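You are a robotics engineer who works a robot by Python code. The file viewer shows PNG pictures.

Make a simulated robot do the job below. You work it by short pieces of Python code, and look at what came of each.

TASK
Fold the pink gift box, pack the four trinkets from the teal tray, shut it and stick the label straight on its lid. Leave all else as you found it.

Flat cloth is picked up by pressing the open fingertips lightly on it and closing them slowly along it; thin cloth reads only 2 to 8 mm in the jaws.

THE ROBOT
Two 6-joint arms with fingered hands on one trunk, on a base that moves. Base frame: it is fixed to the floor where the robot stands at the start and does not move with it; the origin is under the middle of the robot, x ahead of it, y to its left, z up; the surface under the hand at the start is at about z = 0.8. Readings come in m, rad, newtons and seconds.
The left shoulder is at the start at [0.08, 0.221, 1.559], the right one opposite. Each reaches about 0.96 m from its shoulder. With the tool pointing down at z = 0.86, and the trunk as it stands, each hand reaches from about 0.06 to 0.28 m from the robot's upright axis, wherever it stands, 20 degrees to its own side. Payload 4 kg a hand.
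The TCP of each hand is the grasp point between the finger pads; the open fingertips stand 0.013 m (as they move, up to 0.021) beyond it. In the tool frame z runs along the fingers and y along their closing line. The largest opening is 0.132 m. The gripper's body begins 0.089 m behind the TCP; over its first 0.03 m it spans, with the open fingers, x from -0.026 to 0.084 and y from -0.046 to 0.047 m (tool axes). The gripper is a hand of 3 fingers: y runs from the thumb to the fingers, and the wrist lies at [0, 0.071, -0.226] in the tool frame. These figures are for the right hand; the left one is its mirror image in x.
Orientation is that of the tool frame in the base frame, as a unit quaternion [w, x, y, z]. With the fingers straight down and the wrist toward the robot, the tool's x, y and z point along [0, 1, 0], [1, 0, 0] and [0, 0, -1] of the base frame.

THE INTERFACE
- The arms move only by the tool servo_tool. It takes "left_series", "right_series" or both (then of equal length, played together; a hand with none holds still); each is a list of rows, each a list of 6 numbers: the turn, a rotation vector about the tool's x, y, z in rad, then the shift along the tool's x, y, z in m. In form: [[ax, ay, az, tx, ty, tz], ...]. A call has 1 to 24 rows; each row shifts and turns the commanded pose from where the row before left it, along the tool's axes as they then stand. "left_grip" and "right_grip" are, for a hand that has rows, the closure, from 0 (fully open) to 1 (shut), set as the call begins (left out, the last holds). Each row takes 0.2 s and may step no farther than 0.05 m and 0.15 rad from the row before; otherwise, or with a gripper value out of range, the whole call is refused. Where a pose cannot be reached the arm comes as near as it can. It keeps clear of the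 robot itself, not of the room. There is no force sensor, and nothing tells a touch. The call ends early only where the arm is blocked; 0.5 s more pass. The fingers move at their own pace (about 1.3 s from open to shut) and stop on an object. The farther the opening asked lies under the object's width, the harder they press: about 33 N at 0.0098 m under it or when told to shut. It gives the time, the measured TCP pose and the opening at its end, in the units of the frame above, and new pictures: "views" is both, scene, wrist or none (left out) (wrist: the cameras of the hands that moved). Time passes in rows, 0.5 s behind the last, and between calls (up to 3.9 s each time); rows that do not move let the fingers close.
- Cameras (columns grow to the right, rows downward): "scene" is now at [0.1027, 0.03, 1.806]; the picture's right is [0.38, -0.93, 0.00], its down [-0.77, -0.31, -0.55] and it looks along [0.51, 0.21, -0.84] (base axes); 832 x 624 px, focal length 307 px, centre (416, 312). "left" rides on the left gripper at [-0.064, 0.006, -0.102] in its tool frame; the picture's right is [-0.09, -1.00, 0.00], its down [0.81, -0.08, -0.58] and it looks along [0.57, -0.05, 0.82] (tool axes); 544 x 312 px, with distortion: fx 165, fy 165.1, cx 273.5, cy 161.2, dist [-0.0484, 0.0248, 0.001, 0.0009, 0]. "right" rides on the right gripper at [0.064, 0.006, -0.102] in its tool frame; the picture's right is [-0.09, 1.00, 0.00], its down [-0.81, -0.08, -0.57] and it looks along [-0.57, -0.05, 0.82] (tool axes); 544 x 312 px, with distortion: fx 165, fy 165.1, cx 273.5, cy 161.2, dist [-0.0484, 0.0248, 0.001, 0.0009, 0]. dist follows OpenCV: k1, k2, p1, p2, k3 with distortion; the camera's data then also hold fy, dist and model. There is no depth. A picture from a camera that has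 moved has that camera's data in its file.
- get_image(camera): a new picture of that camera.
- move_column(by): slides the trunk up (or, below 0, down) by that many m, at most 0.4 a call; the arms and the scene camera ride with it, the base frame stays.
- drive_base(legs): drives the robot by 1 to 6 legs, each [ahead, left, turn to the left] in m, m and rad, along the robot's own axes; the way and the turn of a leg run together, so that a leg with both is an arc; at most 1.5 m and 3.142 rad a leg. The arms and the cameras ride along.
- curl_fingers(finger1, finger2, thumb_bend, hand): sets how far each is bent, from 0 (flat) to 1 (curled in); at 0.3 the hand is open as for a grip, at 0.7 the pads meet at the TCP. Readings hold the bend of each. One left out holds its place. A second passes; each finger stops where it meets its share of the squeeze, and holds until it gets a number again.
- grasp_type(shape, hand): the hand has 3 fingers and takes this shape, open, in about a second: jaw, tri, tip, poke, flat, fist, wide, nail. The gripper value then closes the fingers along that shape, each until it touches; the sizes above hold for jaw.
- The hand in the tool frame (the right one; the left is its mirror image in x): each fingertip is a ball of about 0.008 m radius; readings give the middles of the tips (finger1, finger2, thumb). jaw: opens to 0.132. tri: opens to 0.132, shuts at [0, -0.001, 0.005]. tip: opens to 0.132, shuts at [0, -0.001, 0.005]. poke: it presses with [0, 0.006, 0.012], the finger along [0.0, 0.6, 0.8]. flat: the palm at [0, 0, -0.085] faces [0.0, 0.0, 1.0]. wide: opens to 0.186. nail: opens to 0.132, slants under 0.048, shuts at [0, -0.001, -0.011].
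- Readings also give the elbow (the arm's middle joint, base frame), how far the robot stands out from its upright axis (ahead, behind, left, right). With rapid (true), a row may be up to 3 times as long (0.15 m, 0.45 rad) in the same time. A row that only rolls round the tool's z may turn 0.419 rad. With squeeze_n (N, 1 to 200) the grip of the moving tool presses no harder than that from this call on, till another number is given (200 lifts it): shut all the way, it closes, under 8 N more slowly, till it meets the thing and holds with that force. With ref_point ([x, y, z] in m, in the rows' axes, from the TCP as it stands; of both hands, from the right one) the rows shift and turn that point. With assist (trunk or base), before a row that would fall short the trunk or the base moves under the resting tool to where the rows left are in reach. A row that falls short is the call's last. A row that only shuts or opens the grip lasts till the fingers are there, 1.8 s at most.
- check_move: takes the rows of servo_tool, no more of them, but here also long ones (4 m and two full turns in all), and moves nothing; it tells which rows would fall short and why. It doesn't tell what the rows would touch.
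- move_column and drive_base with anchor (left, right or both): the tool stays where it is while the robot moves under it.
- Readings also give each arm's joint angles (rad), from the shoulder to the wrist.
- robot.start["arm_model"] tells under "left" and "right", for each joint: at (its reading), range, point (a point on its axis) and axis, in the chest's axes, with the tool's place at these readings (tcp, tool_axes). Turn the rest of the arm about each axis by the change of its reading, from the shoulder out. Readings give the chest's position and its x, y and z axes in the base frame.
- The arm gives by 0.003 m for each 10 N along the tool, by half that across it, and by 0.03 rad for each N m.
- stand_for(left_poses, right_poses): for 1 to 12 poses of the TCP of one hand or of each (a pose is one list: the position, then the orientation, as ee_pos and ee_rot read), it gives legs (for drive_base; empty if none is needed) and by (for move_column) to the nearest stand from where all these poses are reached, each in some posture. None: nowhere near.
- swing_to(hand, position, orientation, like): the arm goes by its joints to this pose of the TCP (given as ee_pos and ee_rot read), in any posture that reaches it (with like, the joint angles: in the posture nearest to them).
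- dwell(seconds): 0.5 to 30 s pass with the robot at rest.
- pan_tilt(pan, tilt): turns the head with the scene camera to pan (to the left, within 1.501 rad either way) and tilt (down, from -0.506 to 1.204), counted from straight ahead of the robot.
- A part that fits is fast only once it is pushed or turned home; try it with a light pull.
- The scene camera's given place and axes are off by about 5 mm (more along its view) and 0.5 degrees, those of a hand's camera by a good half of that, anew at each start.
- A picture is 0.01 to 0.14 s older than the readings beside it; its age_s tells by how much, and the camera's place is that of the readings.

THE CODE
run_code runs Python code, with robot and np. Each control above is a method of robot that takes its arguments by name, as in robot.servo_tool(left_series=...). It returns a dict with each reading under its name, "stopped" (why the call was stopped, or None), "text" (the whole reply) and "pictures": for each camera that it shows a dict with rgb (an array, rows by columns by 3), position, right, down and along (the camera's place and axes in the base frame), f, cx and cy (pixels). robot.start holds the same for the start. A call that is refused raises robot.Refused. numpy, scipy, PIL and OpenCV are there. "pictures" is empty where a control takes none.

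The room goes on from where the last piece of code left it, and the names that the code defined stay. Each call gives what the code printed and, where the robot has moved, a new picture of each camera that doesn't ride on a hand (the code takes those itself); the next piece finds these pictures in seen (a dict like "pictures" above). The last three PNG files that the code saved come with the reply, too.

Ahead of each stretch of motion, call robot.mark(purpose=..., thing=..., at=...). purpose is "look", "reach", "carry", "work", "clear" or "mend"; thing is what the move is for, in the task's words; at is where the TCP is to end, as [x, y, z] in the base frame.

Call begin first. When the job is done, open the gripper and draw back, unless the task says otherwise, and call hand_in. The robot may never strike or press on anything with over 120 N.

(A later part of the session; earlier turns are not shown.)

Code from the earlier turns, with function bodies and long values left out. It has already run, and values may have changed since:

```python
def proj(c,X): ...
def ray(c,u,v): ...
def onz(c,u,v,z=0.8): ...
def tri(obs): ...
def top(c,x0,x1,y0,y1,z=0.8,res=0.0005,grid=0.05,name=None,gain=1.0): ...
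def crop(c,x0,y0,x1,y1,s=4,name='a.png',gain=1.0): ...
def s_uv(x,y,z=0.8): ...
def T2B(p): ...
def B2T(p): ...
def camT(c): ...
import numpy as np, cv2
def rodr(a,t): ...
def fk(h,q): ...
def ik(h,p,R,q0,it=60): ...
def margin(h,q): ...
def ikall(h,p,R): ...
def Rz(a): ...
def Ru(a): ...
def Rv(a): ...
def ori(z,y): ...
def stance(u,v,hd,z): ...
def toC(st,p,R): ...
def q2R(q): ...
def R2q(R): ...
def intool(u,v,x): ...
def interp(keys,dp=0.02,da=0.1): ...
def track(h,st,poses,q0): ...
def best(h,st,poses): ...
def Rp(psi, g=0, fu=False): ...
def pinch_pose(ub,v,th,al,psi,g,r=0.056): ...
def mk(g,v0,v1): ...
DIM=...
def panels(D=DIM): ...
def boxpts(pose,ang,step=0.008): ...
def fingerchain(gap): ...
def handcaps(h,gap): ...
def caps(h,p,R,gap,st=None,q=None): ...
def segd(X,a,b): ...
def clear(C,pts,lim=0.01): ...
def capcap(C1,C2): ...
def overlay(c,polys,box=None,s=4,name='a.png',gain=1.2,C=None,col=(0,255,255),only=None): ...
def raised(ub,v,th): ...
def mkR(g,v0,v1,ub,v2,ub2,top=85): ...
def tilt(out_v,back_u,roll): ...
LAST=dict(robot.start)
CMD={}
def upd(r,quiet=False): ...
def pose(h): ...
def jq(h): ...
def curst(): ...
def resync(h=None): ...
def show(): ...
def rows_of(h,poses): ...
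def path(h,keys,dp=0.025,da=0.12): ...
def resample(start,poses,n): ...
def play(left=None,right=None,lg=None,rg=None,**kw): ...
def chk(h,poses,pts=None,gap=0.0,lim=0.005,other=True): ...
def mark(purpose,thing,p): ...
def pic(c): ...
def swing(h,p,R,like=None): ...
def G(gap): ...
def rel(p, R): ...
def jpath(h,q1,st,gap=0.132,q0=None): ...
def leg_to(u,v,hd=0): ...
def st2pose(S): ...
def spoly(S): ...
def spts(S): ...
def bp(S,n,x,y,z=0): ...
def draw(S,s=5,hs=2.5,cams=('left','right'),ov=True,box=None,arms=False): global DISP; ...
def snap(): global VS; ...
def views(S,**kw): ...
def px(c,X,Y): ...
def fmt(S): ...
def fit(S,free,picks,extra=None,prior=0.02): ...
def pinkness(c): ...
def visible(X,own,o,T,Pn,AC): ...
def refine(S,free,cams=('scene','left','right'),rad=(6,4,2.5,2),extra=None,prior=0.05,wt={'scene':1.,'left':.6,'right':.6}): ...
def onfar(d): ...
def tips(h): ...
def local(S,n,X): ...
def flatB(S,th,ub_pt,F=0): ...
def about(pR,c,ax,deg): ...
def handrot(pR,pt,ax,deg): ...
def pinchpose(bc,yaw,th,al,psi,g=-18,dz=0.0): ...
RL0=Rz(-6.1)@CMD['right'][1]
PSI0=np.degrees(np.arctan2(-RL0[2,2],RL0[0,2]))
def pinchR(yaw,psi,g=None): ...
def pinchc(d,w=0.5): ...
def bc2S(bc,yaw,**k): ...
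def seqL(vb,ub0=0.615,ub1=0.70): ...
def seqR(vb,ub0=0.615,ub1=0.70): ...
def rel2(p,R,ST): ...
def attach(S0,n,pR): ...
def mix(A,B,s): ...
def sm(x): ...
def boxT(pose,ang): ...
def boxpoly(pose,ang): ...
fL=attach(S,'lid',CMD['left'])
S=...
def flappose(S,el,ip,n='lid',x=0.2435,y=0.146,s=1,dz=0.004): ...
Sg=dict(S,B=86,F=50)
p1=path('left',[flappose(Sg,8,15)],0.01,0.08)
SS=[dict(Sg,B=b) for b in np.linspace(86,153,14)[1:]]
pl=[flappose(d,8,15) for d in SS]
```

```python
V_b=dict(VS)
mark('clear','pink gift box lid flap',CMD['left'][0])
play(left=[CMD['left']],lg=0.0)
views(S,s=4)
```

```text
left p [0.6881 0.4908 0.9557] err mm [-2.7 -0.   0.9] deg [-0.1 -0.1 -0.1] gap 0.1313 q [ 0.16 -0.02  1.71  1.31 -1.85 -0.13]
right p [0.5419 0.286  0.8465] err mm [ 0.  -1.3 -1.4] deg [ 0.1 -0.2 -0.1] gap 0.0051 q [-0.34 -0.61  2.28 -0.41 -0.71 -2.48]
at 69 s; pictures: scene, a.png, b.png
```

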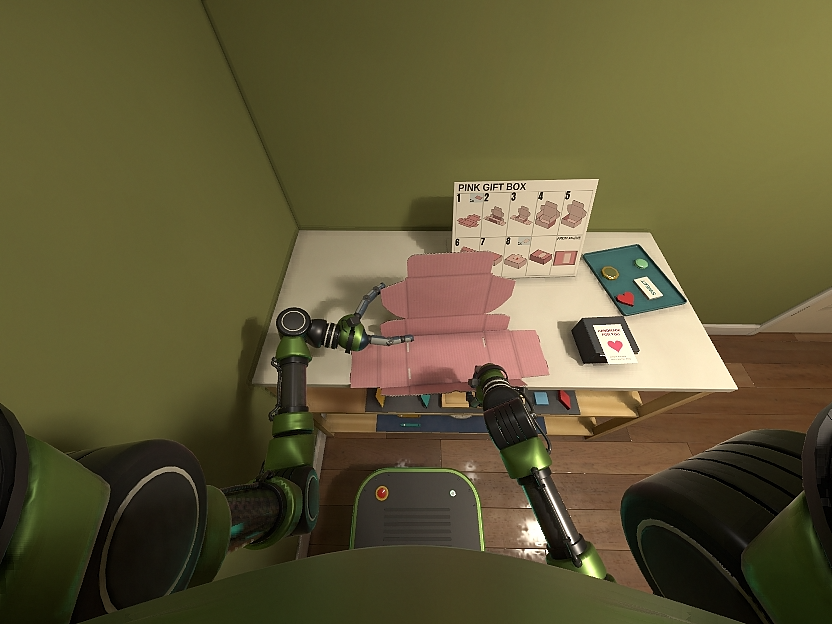

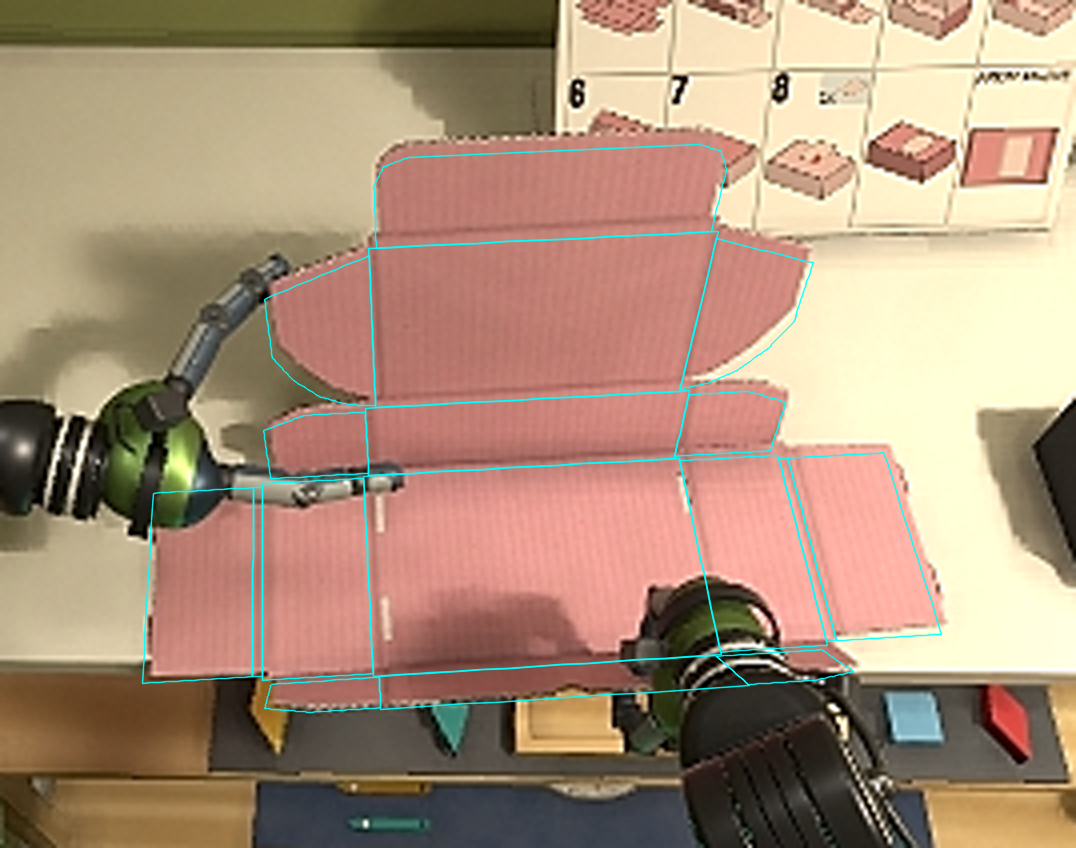

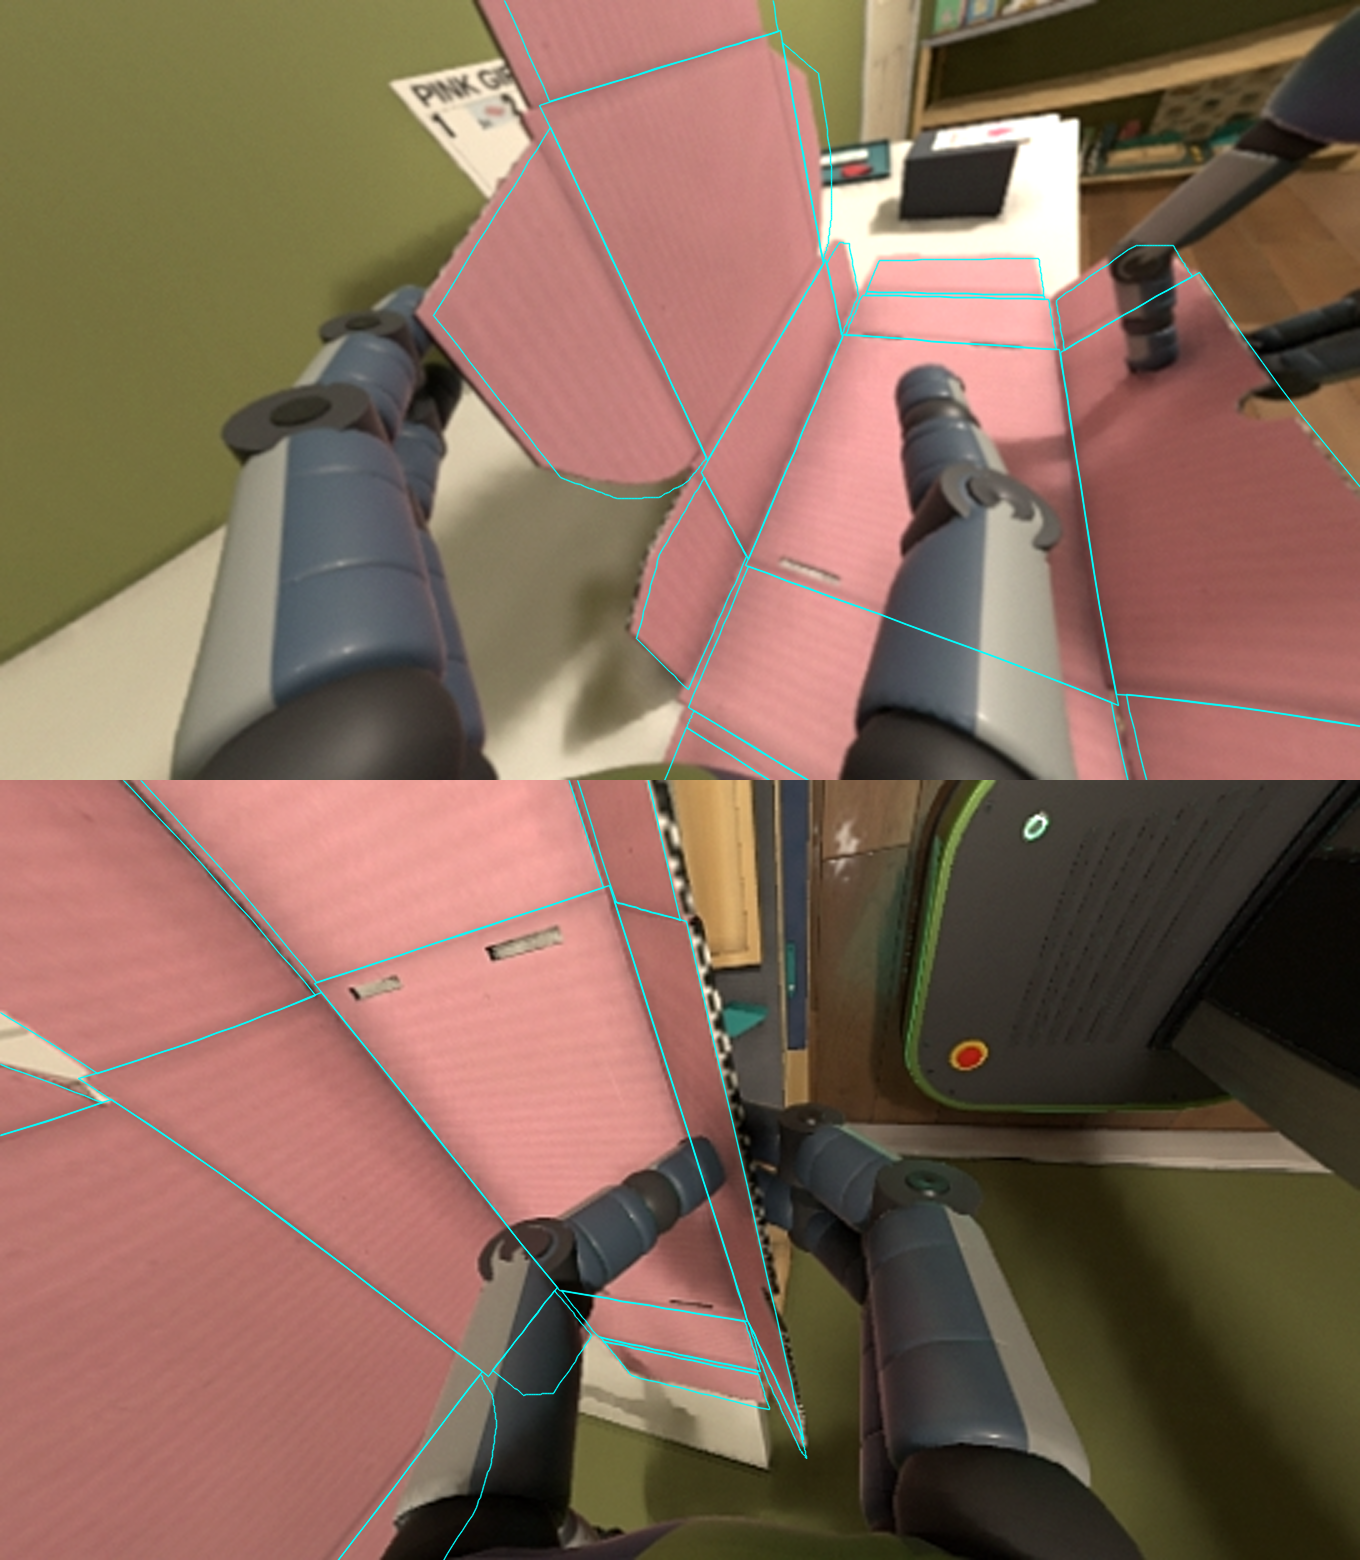

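```python
S.update(B=77,lid=2.5,dL=6)
def elB(b): return 29-23*sm((b-100)/55)
Sg=dict(S,B=92,lid=3.5)
k1=(CMD['left'][0]+CMD['left'][1][:,2]*0.012-CMD['left'][1][:,1]*0.004,CMD['left'][1])
p1=path('left',[k1,flappose(Sg,29,22)],0.008,0.06);print(len(p1),flappose(Sg,29,22)[0]-CMD['left'][0])
SS=[dict(Sg,B=b) for b in np.linspace(92,155,15)[1:]]
pl=[flappose(d,elB(d['B']),22) for d in SS]
chk('left',p1+pl,lambda i:{k:v for k,v in spts(SS[max(0,i-len(p1))]).items() if k in('F','eFL','SL','IL')},lim=0.012,other=False)
for tgt in[(np.array([0.45,0.20,0.90]),Rz(-25)@Rp(75,-10)),(np.array([0.47,0.12,0.93]),tilt(0,-10,120)),(np.array([0.50,0.10,0.95]),tilt(0,0,105))]:
    k1r=(CMD['right'][0]-CMD['right'][1][:,2]*0.045,CMD['right'][1]);pr=path('right',[k1r,tgt],0.025)
    qs=chk('right',pr,spts(SS[4]),gap=0.05,lim=0.005,other=False)
    C=caps('right',*tgt,0.05,curst(),qs[-1]);print(qs[-1].round(2),min(clear(C,{k:v for k,v in spts(d).items() if k in('dR','lid','T','eBR','eFR')},0.3)[0] for d in SS))
```

```text
6 [-0.0065  0.0073  0.0137]
chk left 20 rows; margin [1.65 0.76 0.62 1.55 0.1  1.81] ikerr 0.0001 step 0.10
   other arm None lowest (np.float64(0.8252), 'palm', 19) max v 0.770
    (17, [(0.004, 'th0', 'eFL'), (0.005, 'th1', 'eFL')])
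    (18, [(-0.006, 'th0', 'eFL'), (-0.005, 'th1', 'eFL')])
    (19, [(-0.006, 'th1', 'eFL'), (-0.003, 'th0', 'eFL'), (0.003, 'th2', 'eFL')])
chk right 7 rows; margin [1.52 0.25 0.02 2.36 1.19 0.46] ikerr 0.0000 step 0.08
   other arm None lowest (np.float64(0.8373), 'f12', 0) max v 0.324
[-0.13 -0.9   2.55 -0.49 -0.78 -2.33] (np.float64(0.026), 'f21', 'T')
chk right 11 rows; margin [ 1.52  0.48 -0.02  2.36  0.63  0.46] ikerr 0.0000 step 0.08
   other arm None lowest (np.float64(0.8373), 'f12', 0) max v 0.324
[ 0.18 -0.58  2.59 -0.5  -1.37 -2.28] (np.float64(0.066), 'f21', 'T')
chk right 13 rows; margin [1.52 0.52 0.05 2.21 0.18 0.46] ikerr 0.0000 step 0.10
   other arm None lowest (np.float64(0.8373), 'f12', 0) max v 0.324
[ 0.17 -0.25  2.47 -0.65 -1.83 -2.3 ] (np.float64(0.061), 'f22', 'dR')
at 69 s; pictures: none, as the robot has not moved
```

```python
mark('work','pink gift box back wall',p1[-1][0])
play(left=p1+[p1[-1]]*2,lg=1.0,squeeze_n=200)
print(LAST['left_fingertips'])
S=dict(Sg);views(S,s=4)
```

```text
left p [0.6834 0.4975 0.9683] err mm [-0.9 -0.6 -0.2] deg [ 0.1 -0.2  0. ] gap 0.0997 q [ 0.15 -0.02  1.87  1.24 -1.91  0.16]
right p [0.5419 0.2856 0.8462] err mm [ 0.  -1.7 -1.7] deg [ 0.1 -0.2 -0.1] gap 0.0051 q [-0.34 -0.61  2.28 -0.41 -0.71 -2.47]
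[[-0.0113, 0.0733, 0.0049], [0.0119, 0.0596, 0.0049], [-0.0005, -0.0489, 0.0039]]
at 72 s; pictures: scene, a.png, b.png
```

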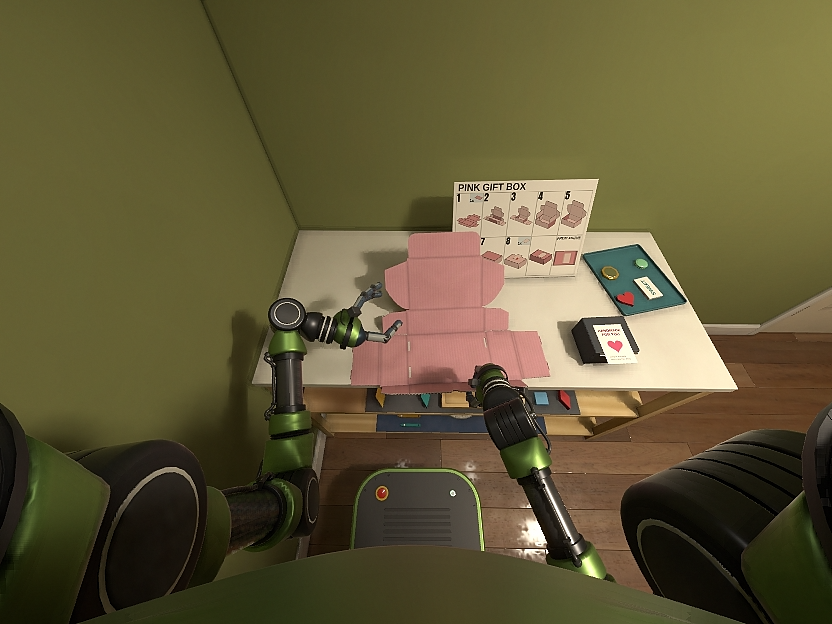

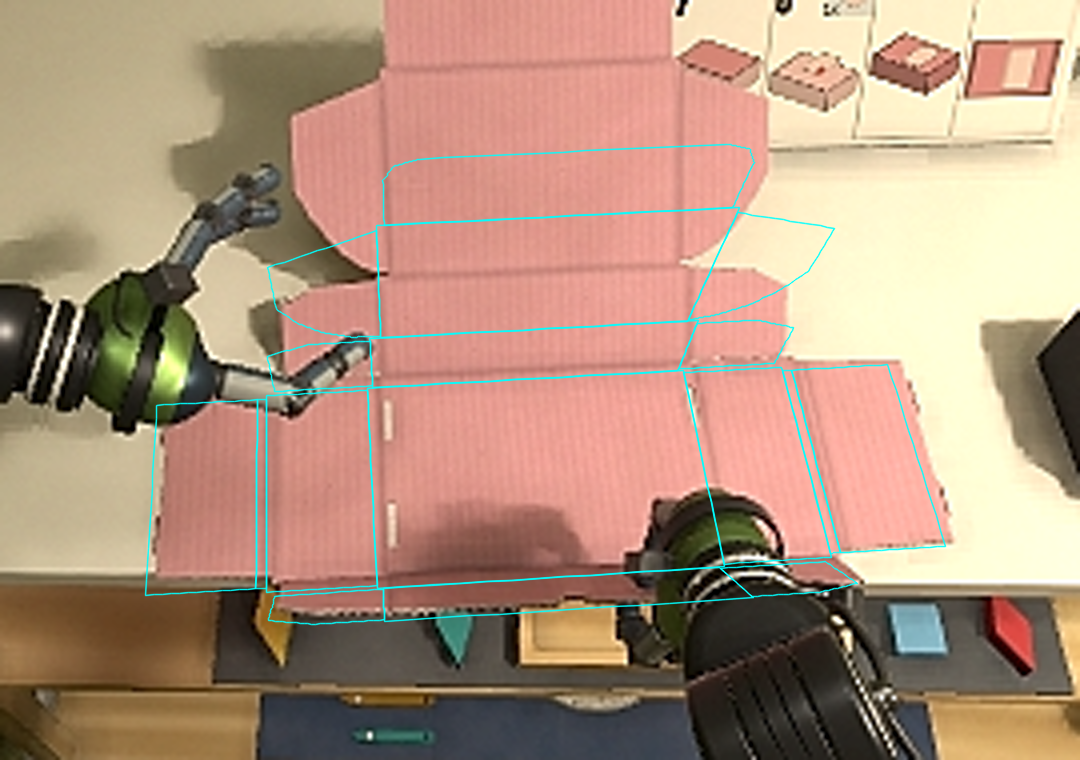

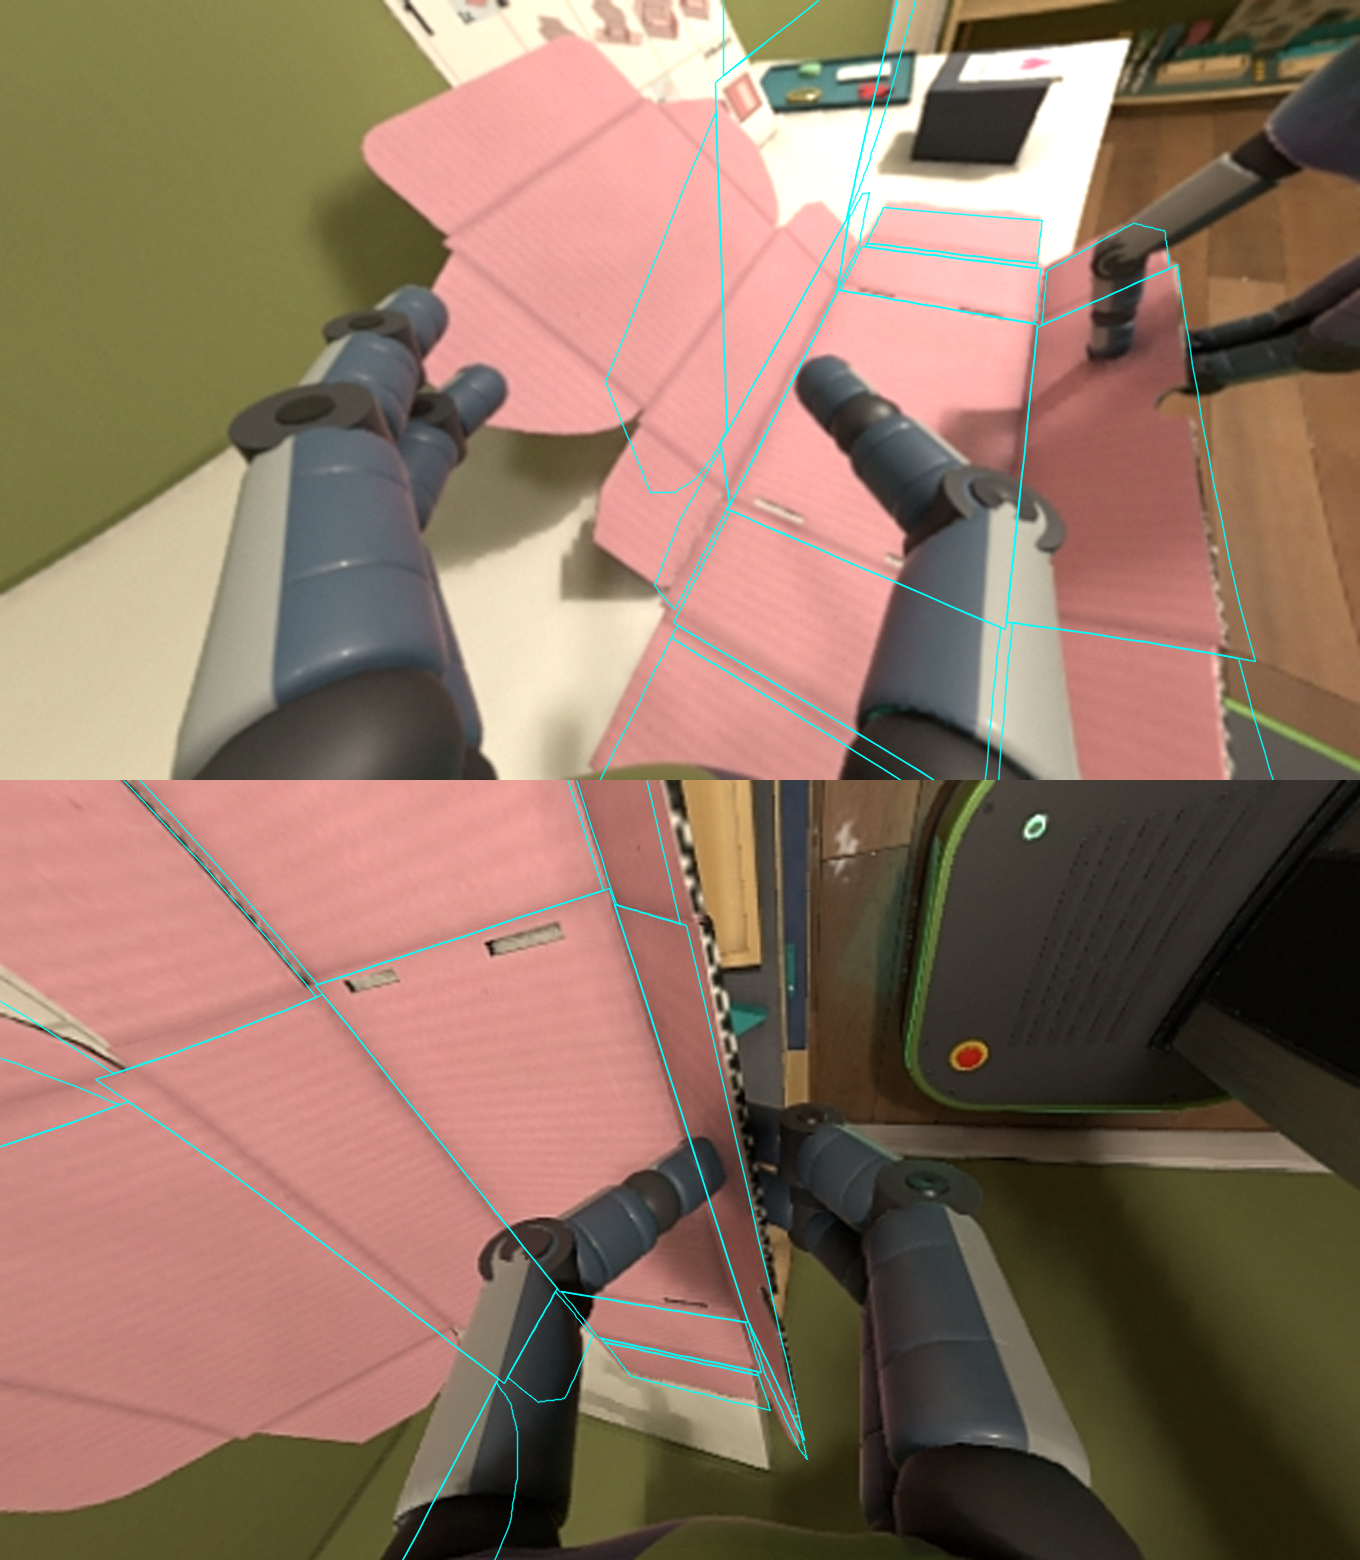

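```python
S.update(B=40,lid=0,dL=5,F=55)
S=fit(S,['u','v','yaw','F','B','lid','dL','T'],[('scene','lid',2,381,70),('scene','lid',3,681,61),('scene','dR',5,767,97),('scene','B',2,382,278),('scene','IL',2,167,392),('scene','IL',3,157,578),('scene','IR',2,899,361),('scene','IR',3,947,541),('scene','dL',5,293,115),
('left','lid',2,444,242),('left','lid',3,657,100),('left','B',2,640,416),('left','eBL',2,594,538),('left','eBL',1,667,589),('left','F',2,1215,646),('left','IR',2,880,203),('left','T',('e',4),450,82)],extra=lambda d:pinchc(d,0.3),prior=0.05)
views(S,s=4)
print(spoly(S)['T'].round(3))
```

```text
fit rms 0.86 {'u': 0.6402, 'v': 0.3414, 'z': 0.8027, 'yaw': 3.0, 'pitch': 0.9, 'roll': 0.3, 'F': 51.0, 'B': 50.2, 'lid': -9.3, 'dL': 20.7, 'SL': 0.4, 'T': 9.0}
   res [-0.4 -0.2 -0.8 -0.3  0.6  0.8 -1.3  0.3 -0.2 -0.6 -1.2 -0.3 -1.   0.2  0.7  0.5 -0.3  0.1  0.  -0.1 -3.6 -0.3  0.6  0.2 -0.6 -0.7 -1.9 -0.3  1.1 -1.3  1.4
  0.4 -0.1  0.5 -0.5  0.1]
[[0.889 0.25  0.956]
 [0.878 0.457 0.957]
 [0.911 0.458 0.995]
 [0.92  0.453 1.006]
 [0.925 0.439 1.01 ]
 [0.934 0.272 1.009]
 [0.93  0.258 1.005]
 [0.921 0.251 0.994]]
at 75 s; pictures: a.png, b.png
```

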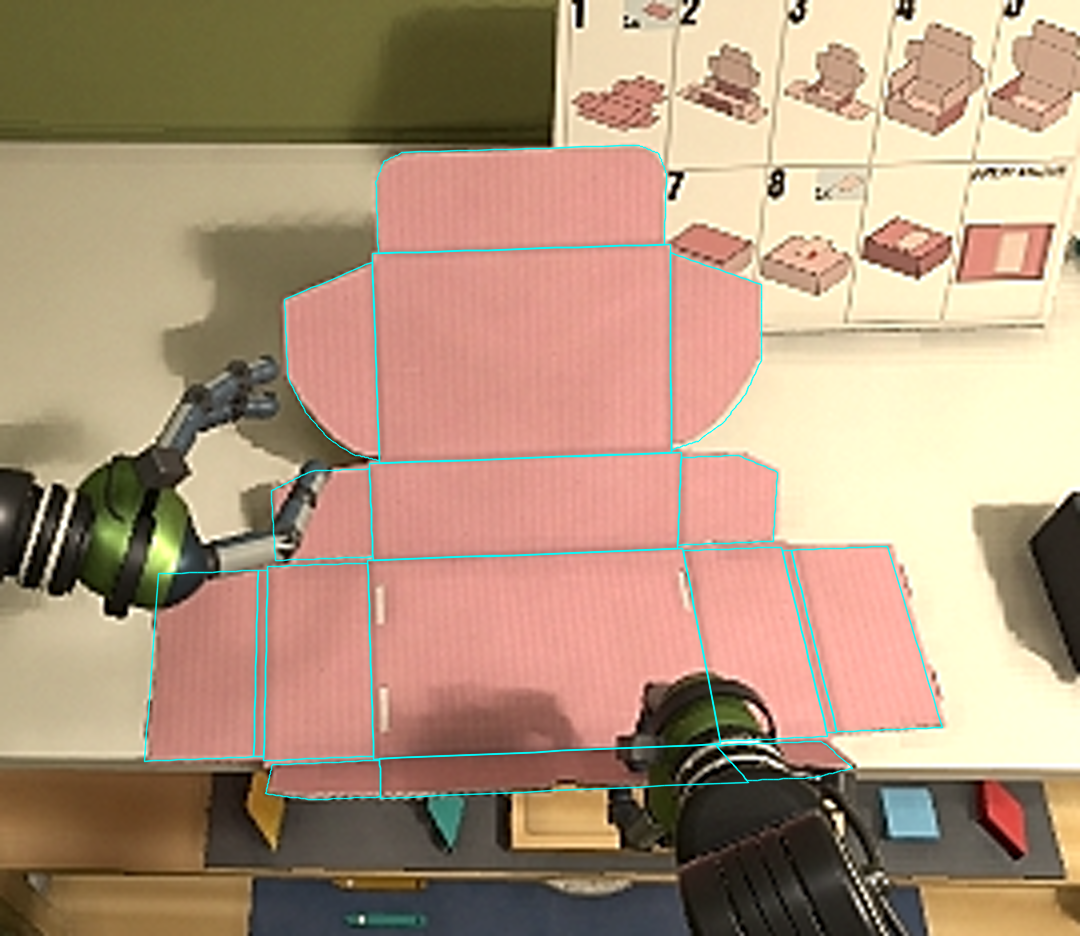

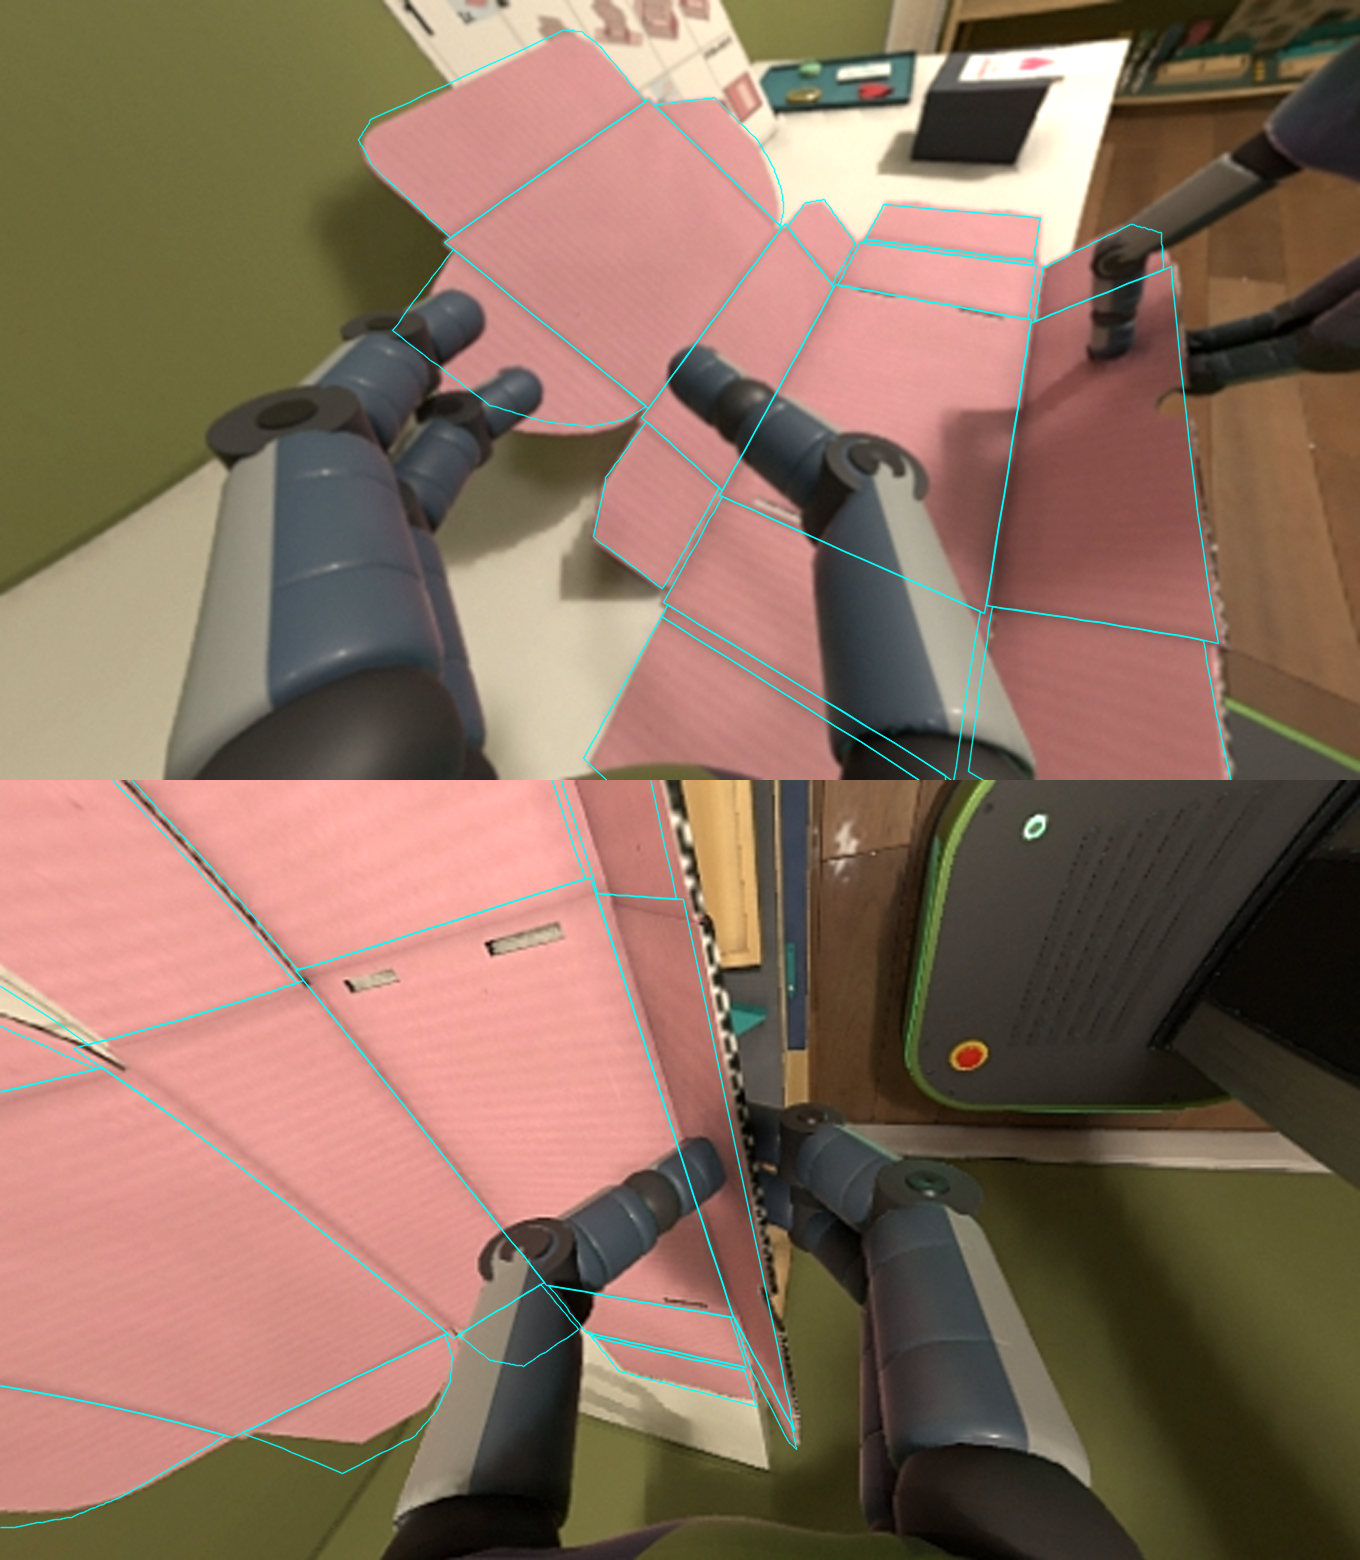

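```python
mark('clear','pink gift box front wall',CMD['right'][0])
play(right=[CMD['right']],rg=G(0.07))
print(LAST['right_fingertips'],LAST['left_fingertips'])
views(S,s=4)
```

```text
left p [0.6837 0.4975 0.9682] err mm [-0.6 -0.6 -0.3] deg [ 0.1 -0.1  0. ] gap 0.0086 q [ 0.15 -0.02  1.87  1.24 -1.91  0.16]
right p [0.541  0.2863 0.8469] err mm [-0.9 -1.  -1. ] deg [ 0.1 -0.2 -0.3] gap 0.0696 q [-0.34 -0.61  2.28 -0.41 -0.71 -2.47]
[[0.0118, 0.0428, 0.0043], [-0.0116, 0.0429, 0.0051], [0.0, -0.0436, 0.0038]] [[-0.0116, 0.0272, 0.0049], [0.0115, 0.0142, 0.0054], [0.0008, -0.0047, 0.0035]]
at 77 s; pictures: scene, a.png, b.png
```

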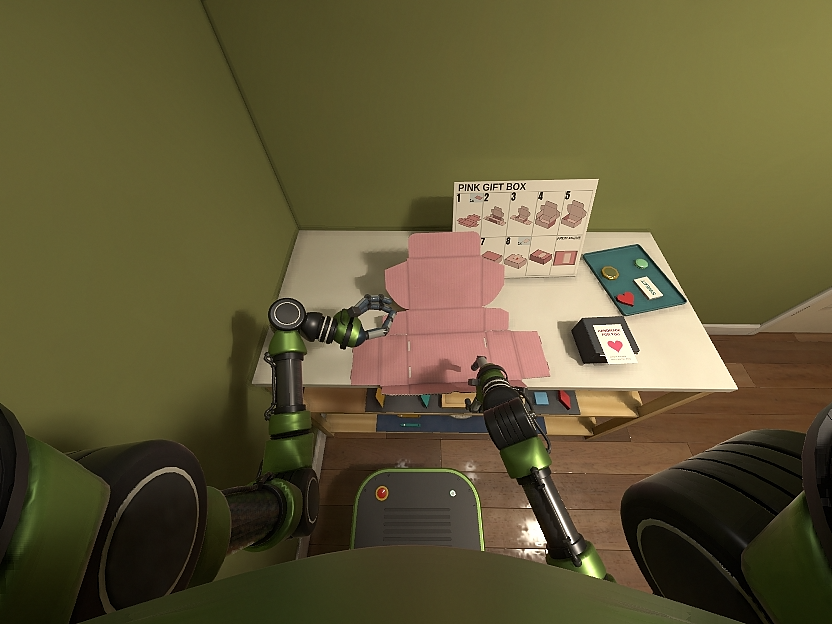

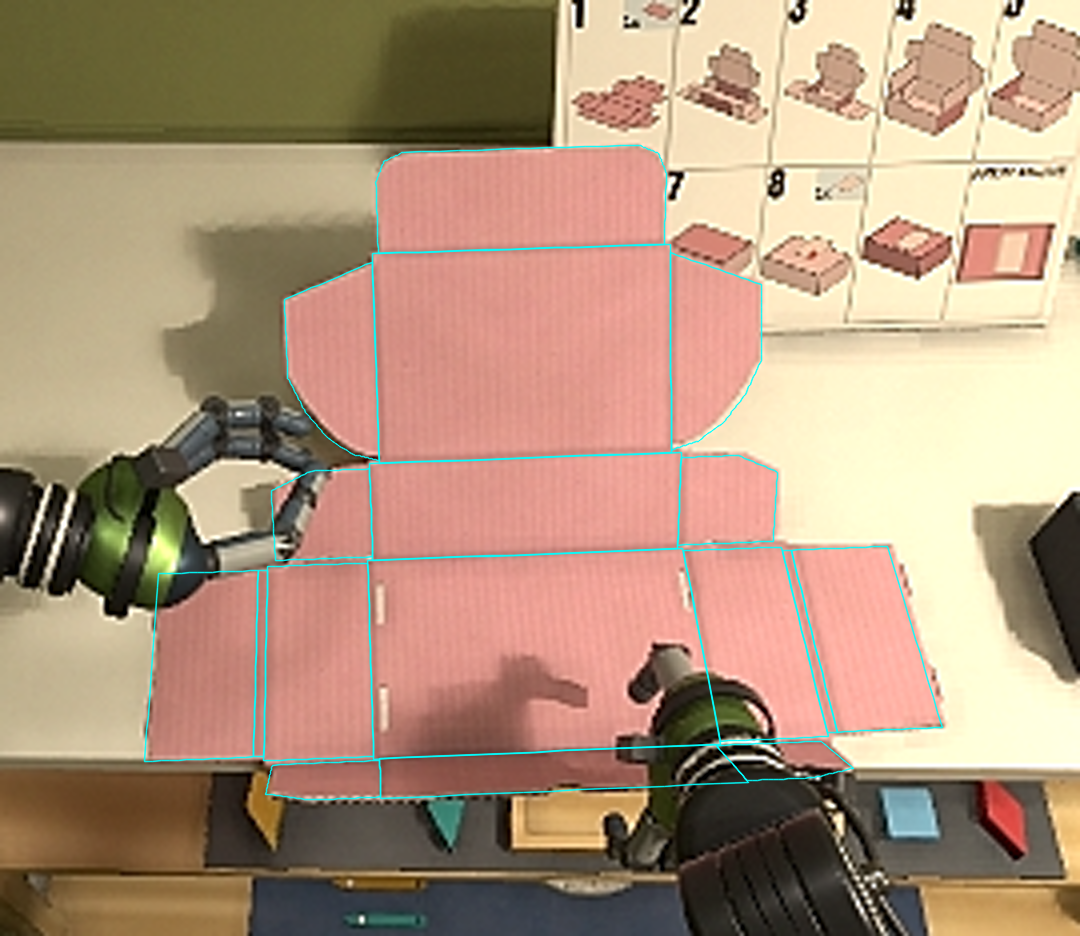

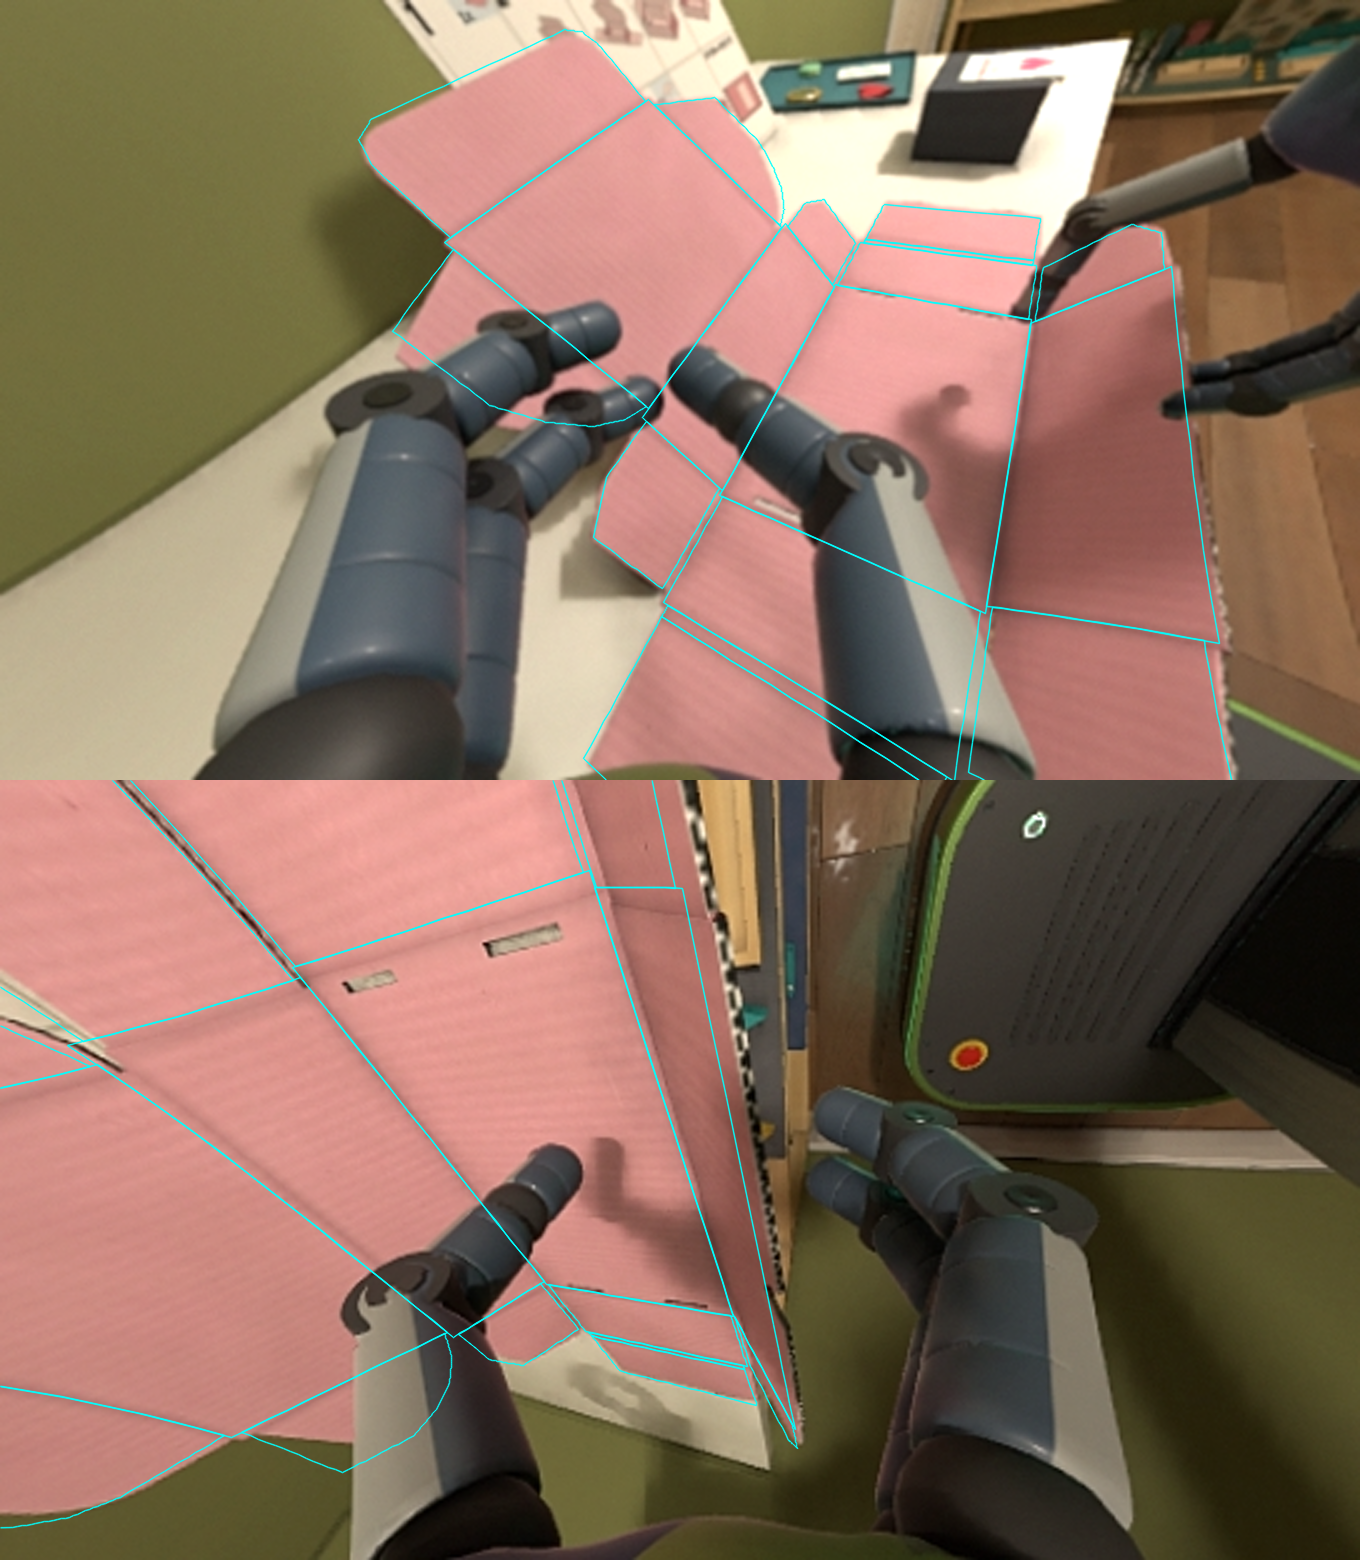

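```python
S.update(u=0.638,v=0.343,z=0.8035,pitch=0,roll=0,F=50,dL=6,B=47,lid=-3,T=3)
hp=bp(S,'base',0.035,0.085);hp[2]=0.8115;hR=tilt(5,-5,90)
pl=path('left',[(np.array([0.675,0.47,0.93]),tilt(30,-12,90)),(hp+[0,0.003,0.04],hR)],0.025,0.13);pl+=interp([pl[-1],(hp,hR)],0.012)[1:]
chk('left',pl,spts(S),lim=0.008)
def frontpush(S,al,psi,y=-0.05,r=0.052,gap=0.07):
    a=np.radians(al);Q=Rz(S['yaw']);c=bp(S,'base',-DIM['a'],y)
    tip=c+Q@np.array([-r*np.cos(a)-0.0095*np.sin(a),0,r*np.sin(a)-0.0095*np.cos(a)]);R=Q@Rv(psi-PSI0)@Rz(0)@RL0
    return tip-R@np.array([0,0.008+gap/2,0.005]),R
keys=[frontpush(S,a,min(a+22,95)) for a in(55,70,85,100,115,130,145)]
pr=path('right',keys,0.014);qs=chk('right',pr,spts(S) and {k:v for k,v in spts(S).items() if k in('base','B','lid')},gap=0.07,lim=0.01,other=False)
ql,_=ik('left',*toC(curst(),hp,hR),track('left',curst(),pl,jq('left'))[0][-1]);CL=caps('left',hp,hR,0,curst(),ql)
print(min(capcap(caps('right',p,R,0.07,curst(),q),CL) for (p,R),q in zip(pr,qs)), clear(CL,spts(dict(S,F=145)),0.02)[:6])
print(robot.check_move(right_series=rows_of('right',pr))['text']);print(robot.check_move(left_series=rows_of('left',pl))['text'])
```

```text
chk left 20 rows; margin [1.55 1.13 0.63 1.58 0.12 1.07] ikerr 0.0000 step 0.14
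   other arm (np.float64(0.123), 'th0', 'th2', 19) lowest (np.float64(0.7968), 'f22', 19) max v 0.764
    (18, [(0.004, 'f22', 'base'), (0.006, 'f12', 'base'), (0.006, 'th2', 'base')])
    (19, [(-0.004, 'f22', 'base'), (-0.003, 'th2', 'base'), (-0.002, 'f12', 'base')])
chk right 10 rows; margin [1.58 0.62 0.3  2.62 0.67 0.07] ikerr 0.0001 step 0.15
   other arm None lowest (np.float64(0.8172), 'th2', 9) max v 0.327
(np.float64(0.084), 'body', 'palm') [(np.float64(-0.004), 'f22', 'base'), (np.float64(-0.003), 'th2', 'base'), (np.float64(-0.002), 'f12', 'base'), (np.float64(0.015), 'f22', 'SL'), (np.float64(0.017), 'f12', 'SL'), (np.float64(0.018), 'f21', 'base')]
every row is in reach
right fingertips at the last pose, as now bent (base frame): [[0.65, 0.122, 0.839], [0.656, 0.145, 0.841], [0.737, 0.111, 0.833]]
every row is in reach
left fingertips at the last pose, as now bent (base frame): [[0.771, 0.27, 0.805], [0.744, 0.264, 0.804], [0.752, 0.246, 0.807]]
at 77 s; pictures: scene
```

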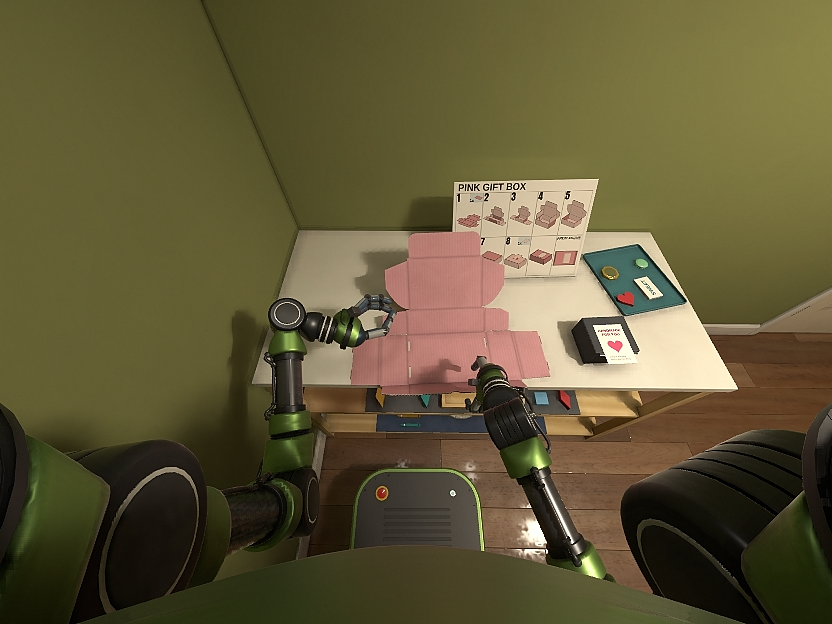

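```python
mark('reach','pink gift box base',hp);play(left=pl)
print(tips('left'))
def frontpush(S,al,psi,y=-0.05,r=0.052,gap=0.07,tw=-6):
    a=np.radians(al);Q=Rz(S['yaw']);c=bp(S,'base',-DIM['a'],y)
    tip=c+Q@np.array([-r*np.cos(a)-0.0095*np.sin(a),0,r*np.sin(a)-0.0095*np.cos(a)]);R=Rz(tw)@Q@Rv(psi-PSI0)@RL0
    return tip-R@np.array([0,0.008+gap/2,0.005]),R
keys=[frontpush(S,a,min(a+22,95),tw=-min(6,(a-50)/6)) for a in(55,70,85,100,115,130,145)]
pr=path('right',keys,0.014)
mark('work','pink gift box front wall',keys[-1][0]);play(right=pr)
views(dict(S,F=145),s=4)
```

```text
left p [0.6684 0.4301 0.8129] err mm [-0.1  0.4  1.4] deg [-0.3 -0.2 -0.1] gap 0.0001 q [-0.32  0.11  1.66  0.72 -1.43  1.87]
right p [0.5418 0.2873 0.8461] err mm [-0.1  0.  -1.8] deg [ 0.1 -0.2 -0.3] gap 0.0696 q [-0.34 -0.61  2.28 -0.41 -0.71 -2.47]
[[0.6804 0.43   0.8121]
 [0.6563 0.4272 0.8111]
 [0.6677 0.4344 0.8137]]
left p [0.6681 0.4284 0.8144] err mm [-0.4 -1.3  2.9] deg [-0.2 -0.1  0. ] gap 0.0001 q [-0.32  0.1   1.66  0.72 -1.43  1.87]
right p [0.6431 0.2835 0.8411] err mm [-0.2 -2.1 -0.9] deg [ 0.2 -0.1  0.2] gap 0.0699 q [-0.15 -0.08  1.99 -0.06 -1.3  -2.84]
at 84 s; pictures: scene, a.png, b.png
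```

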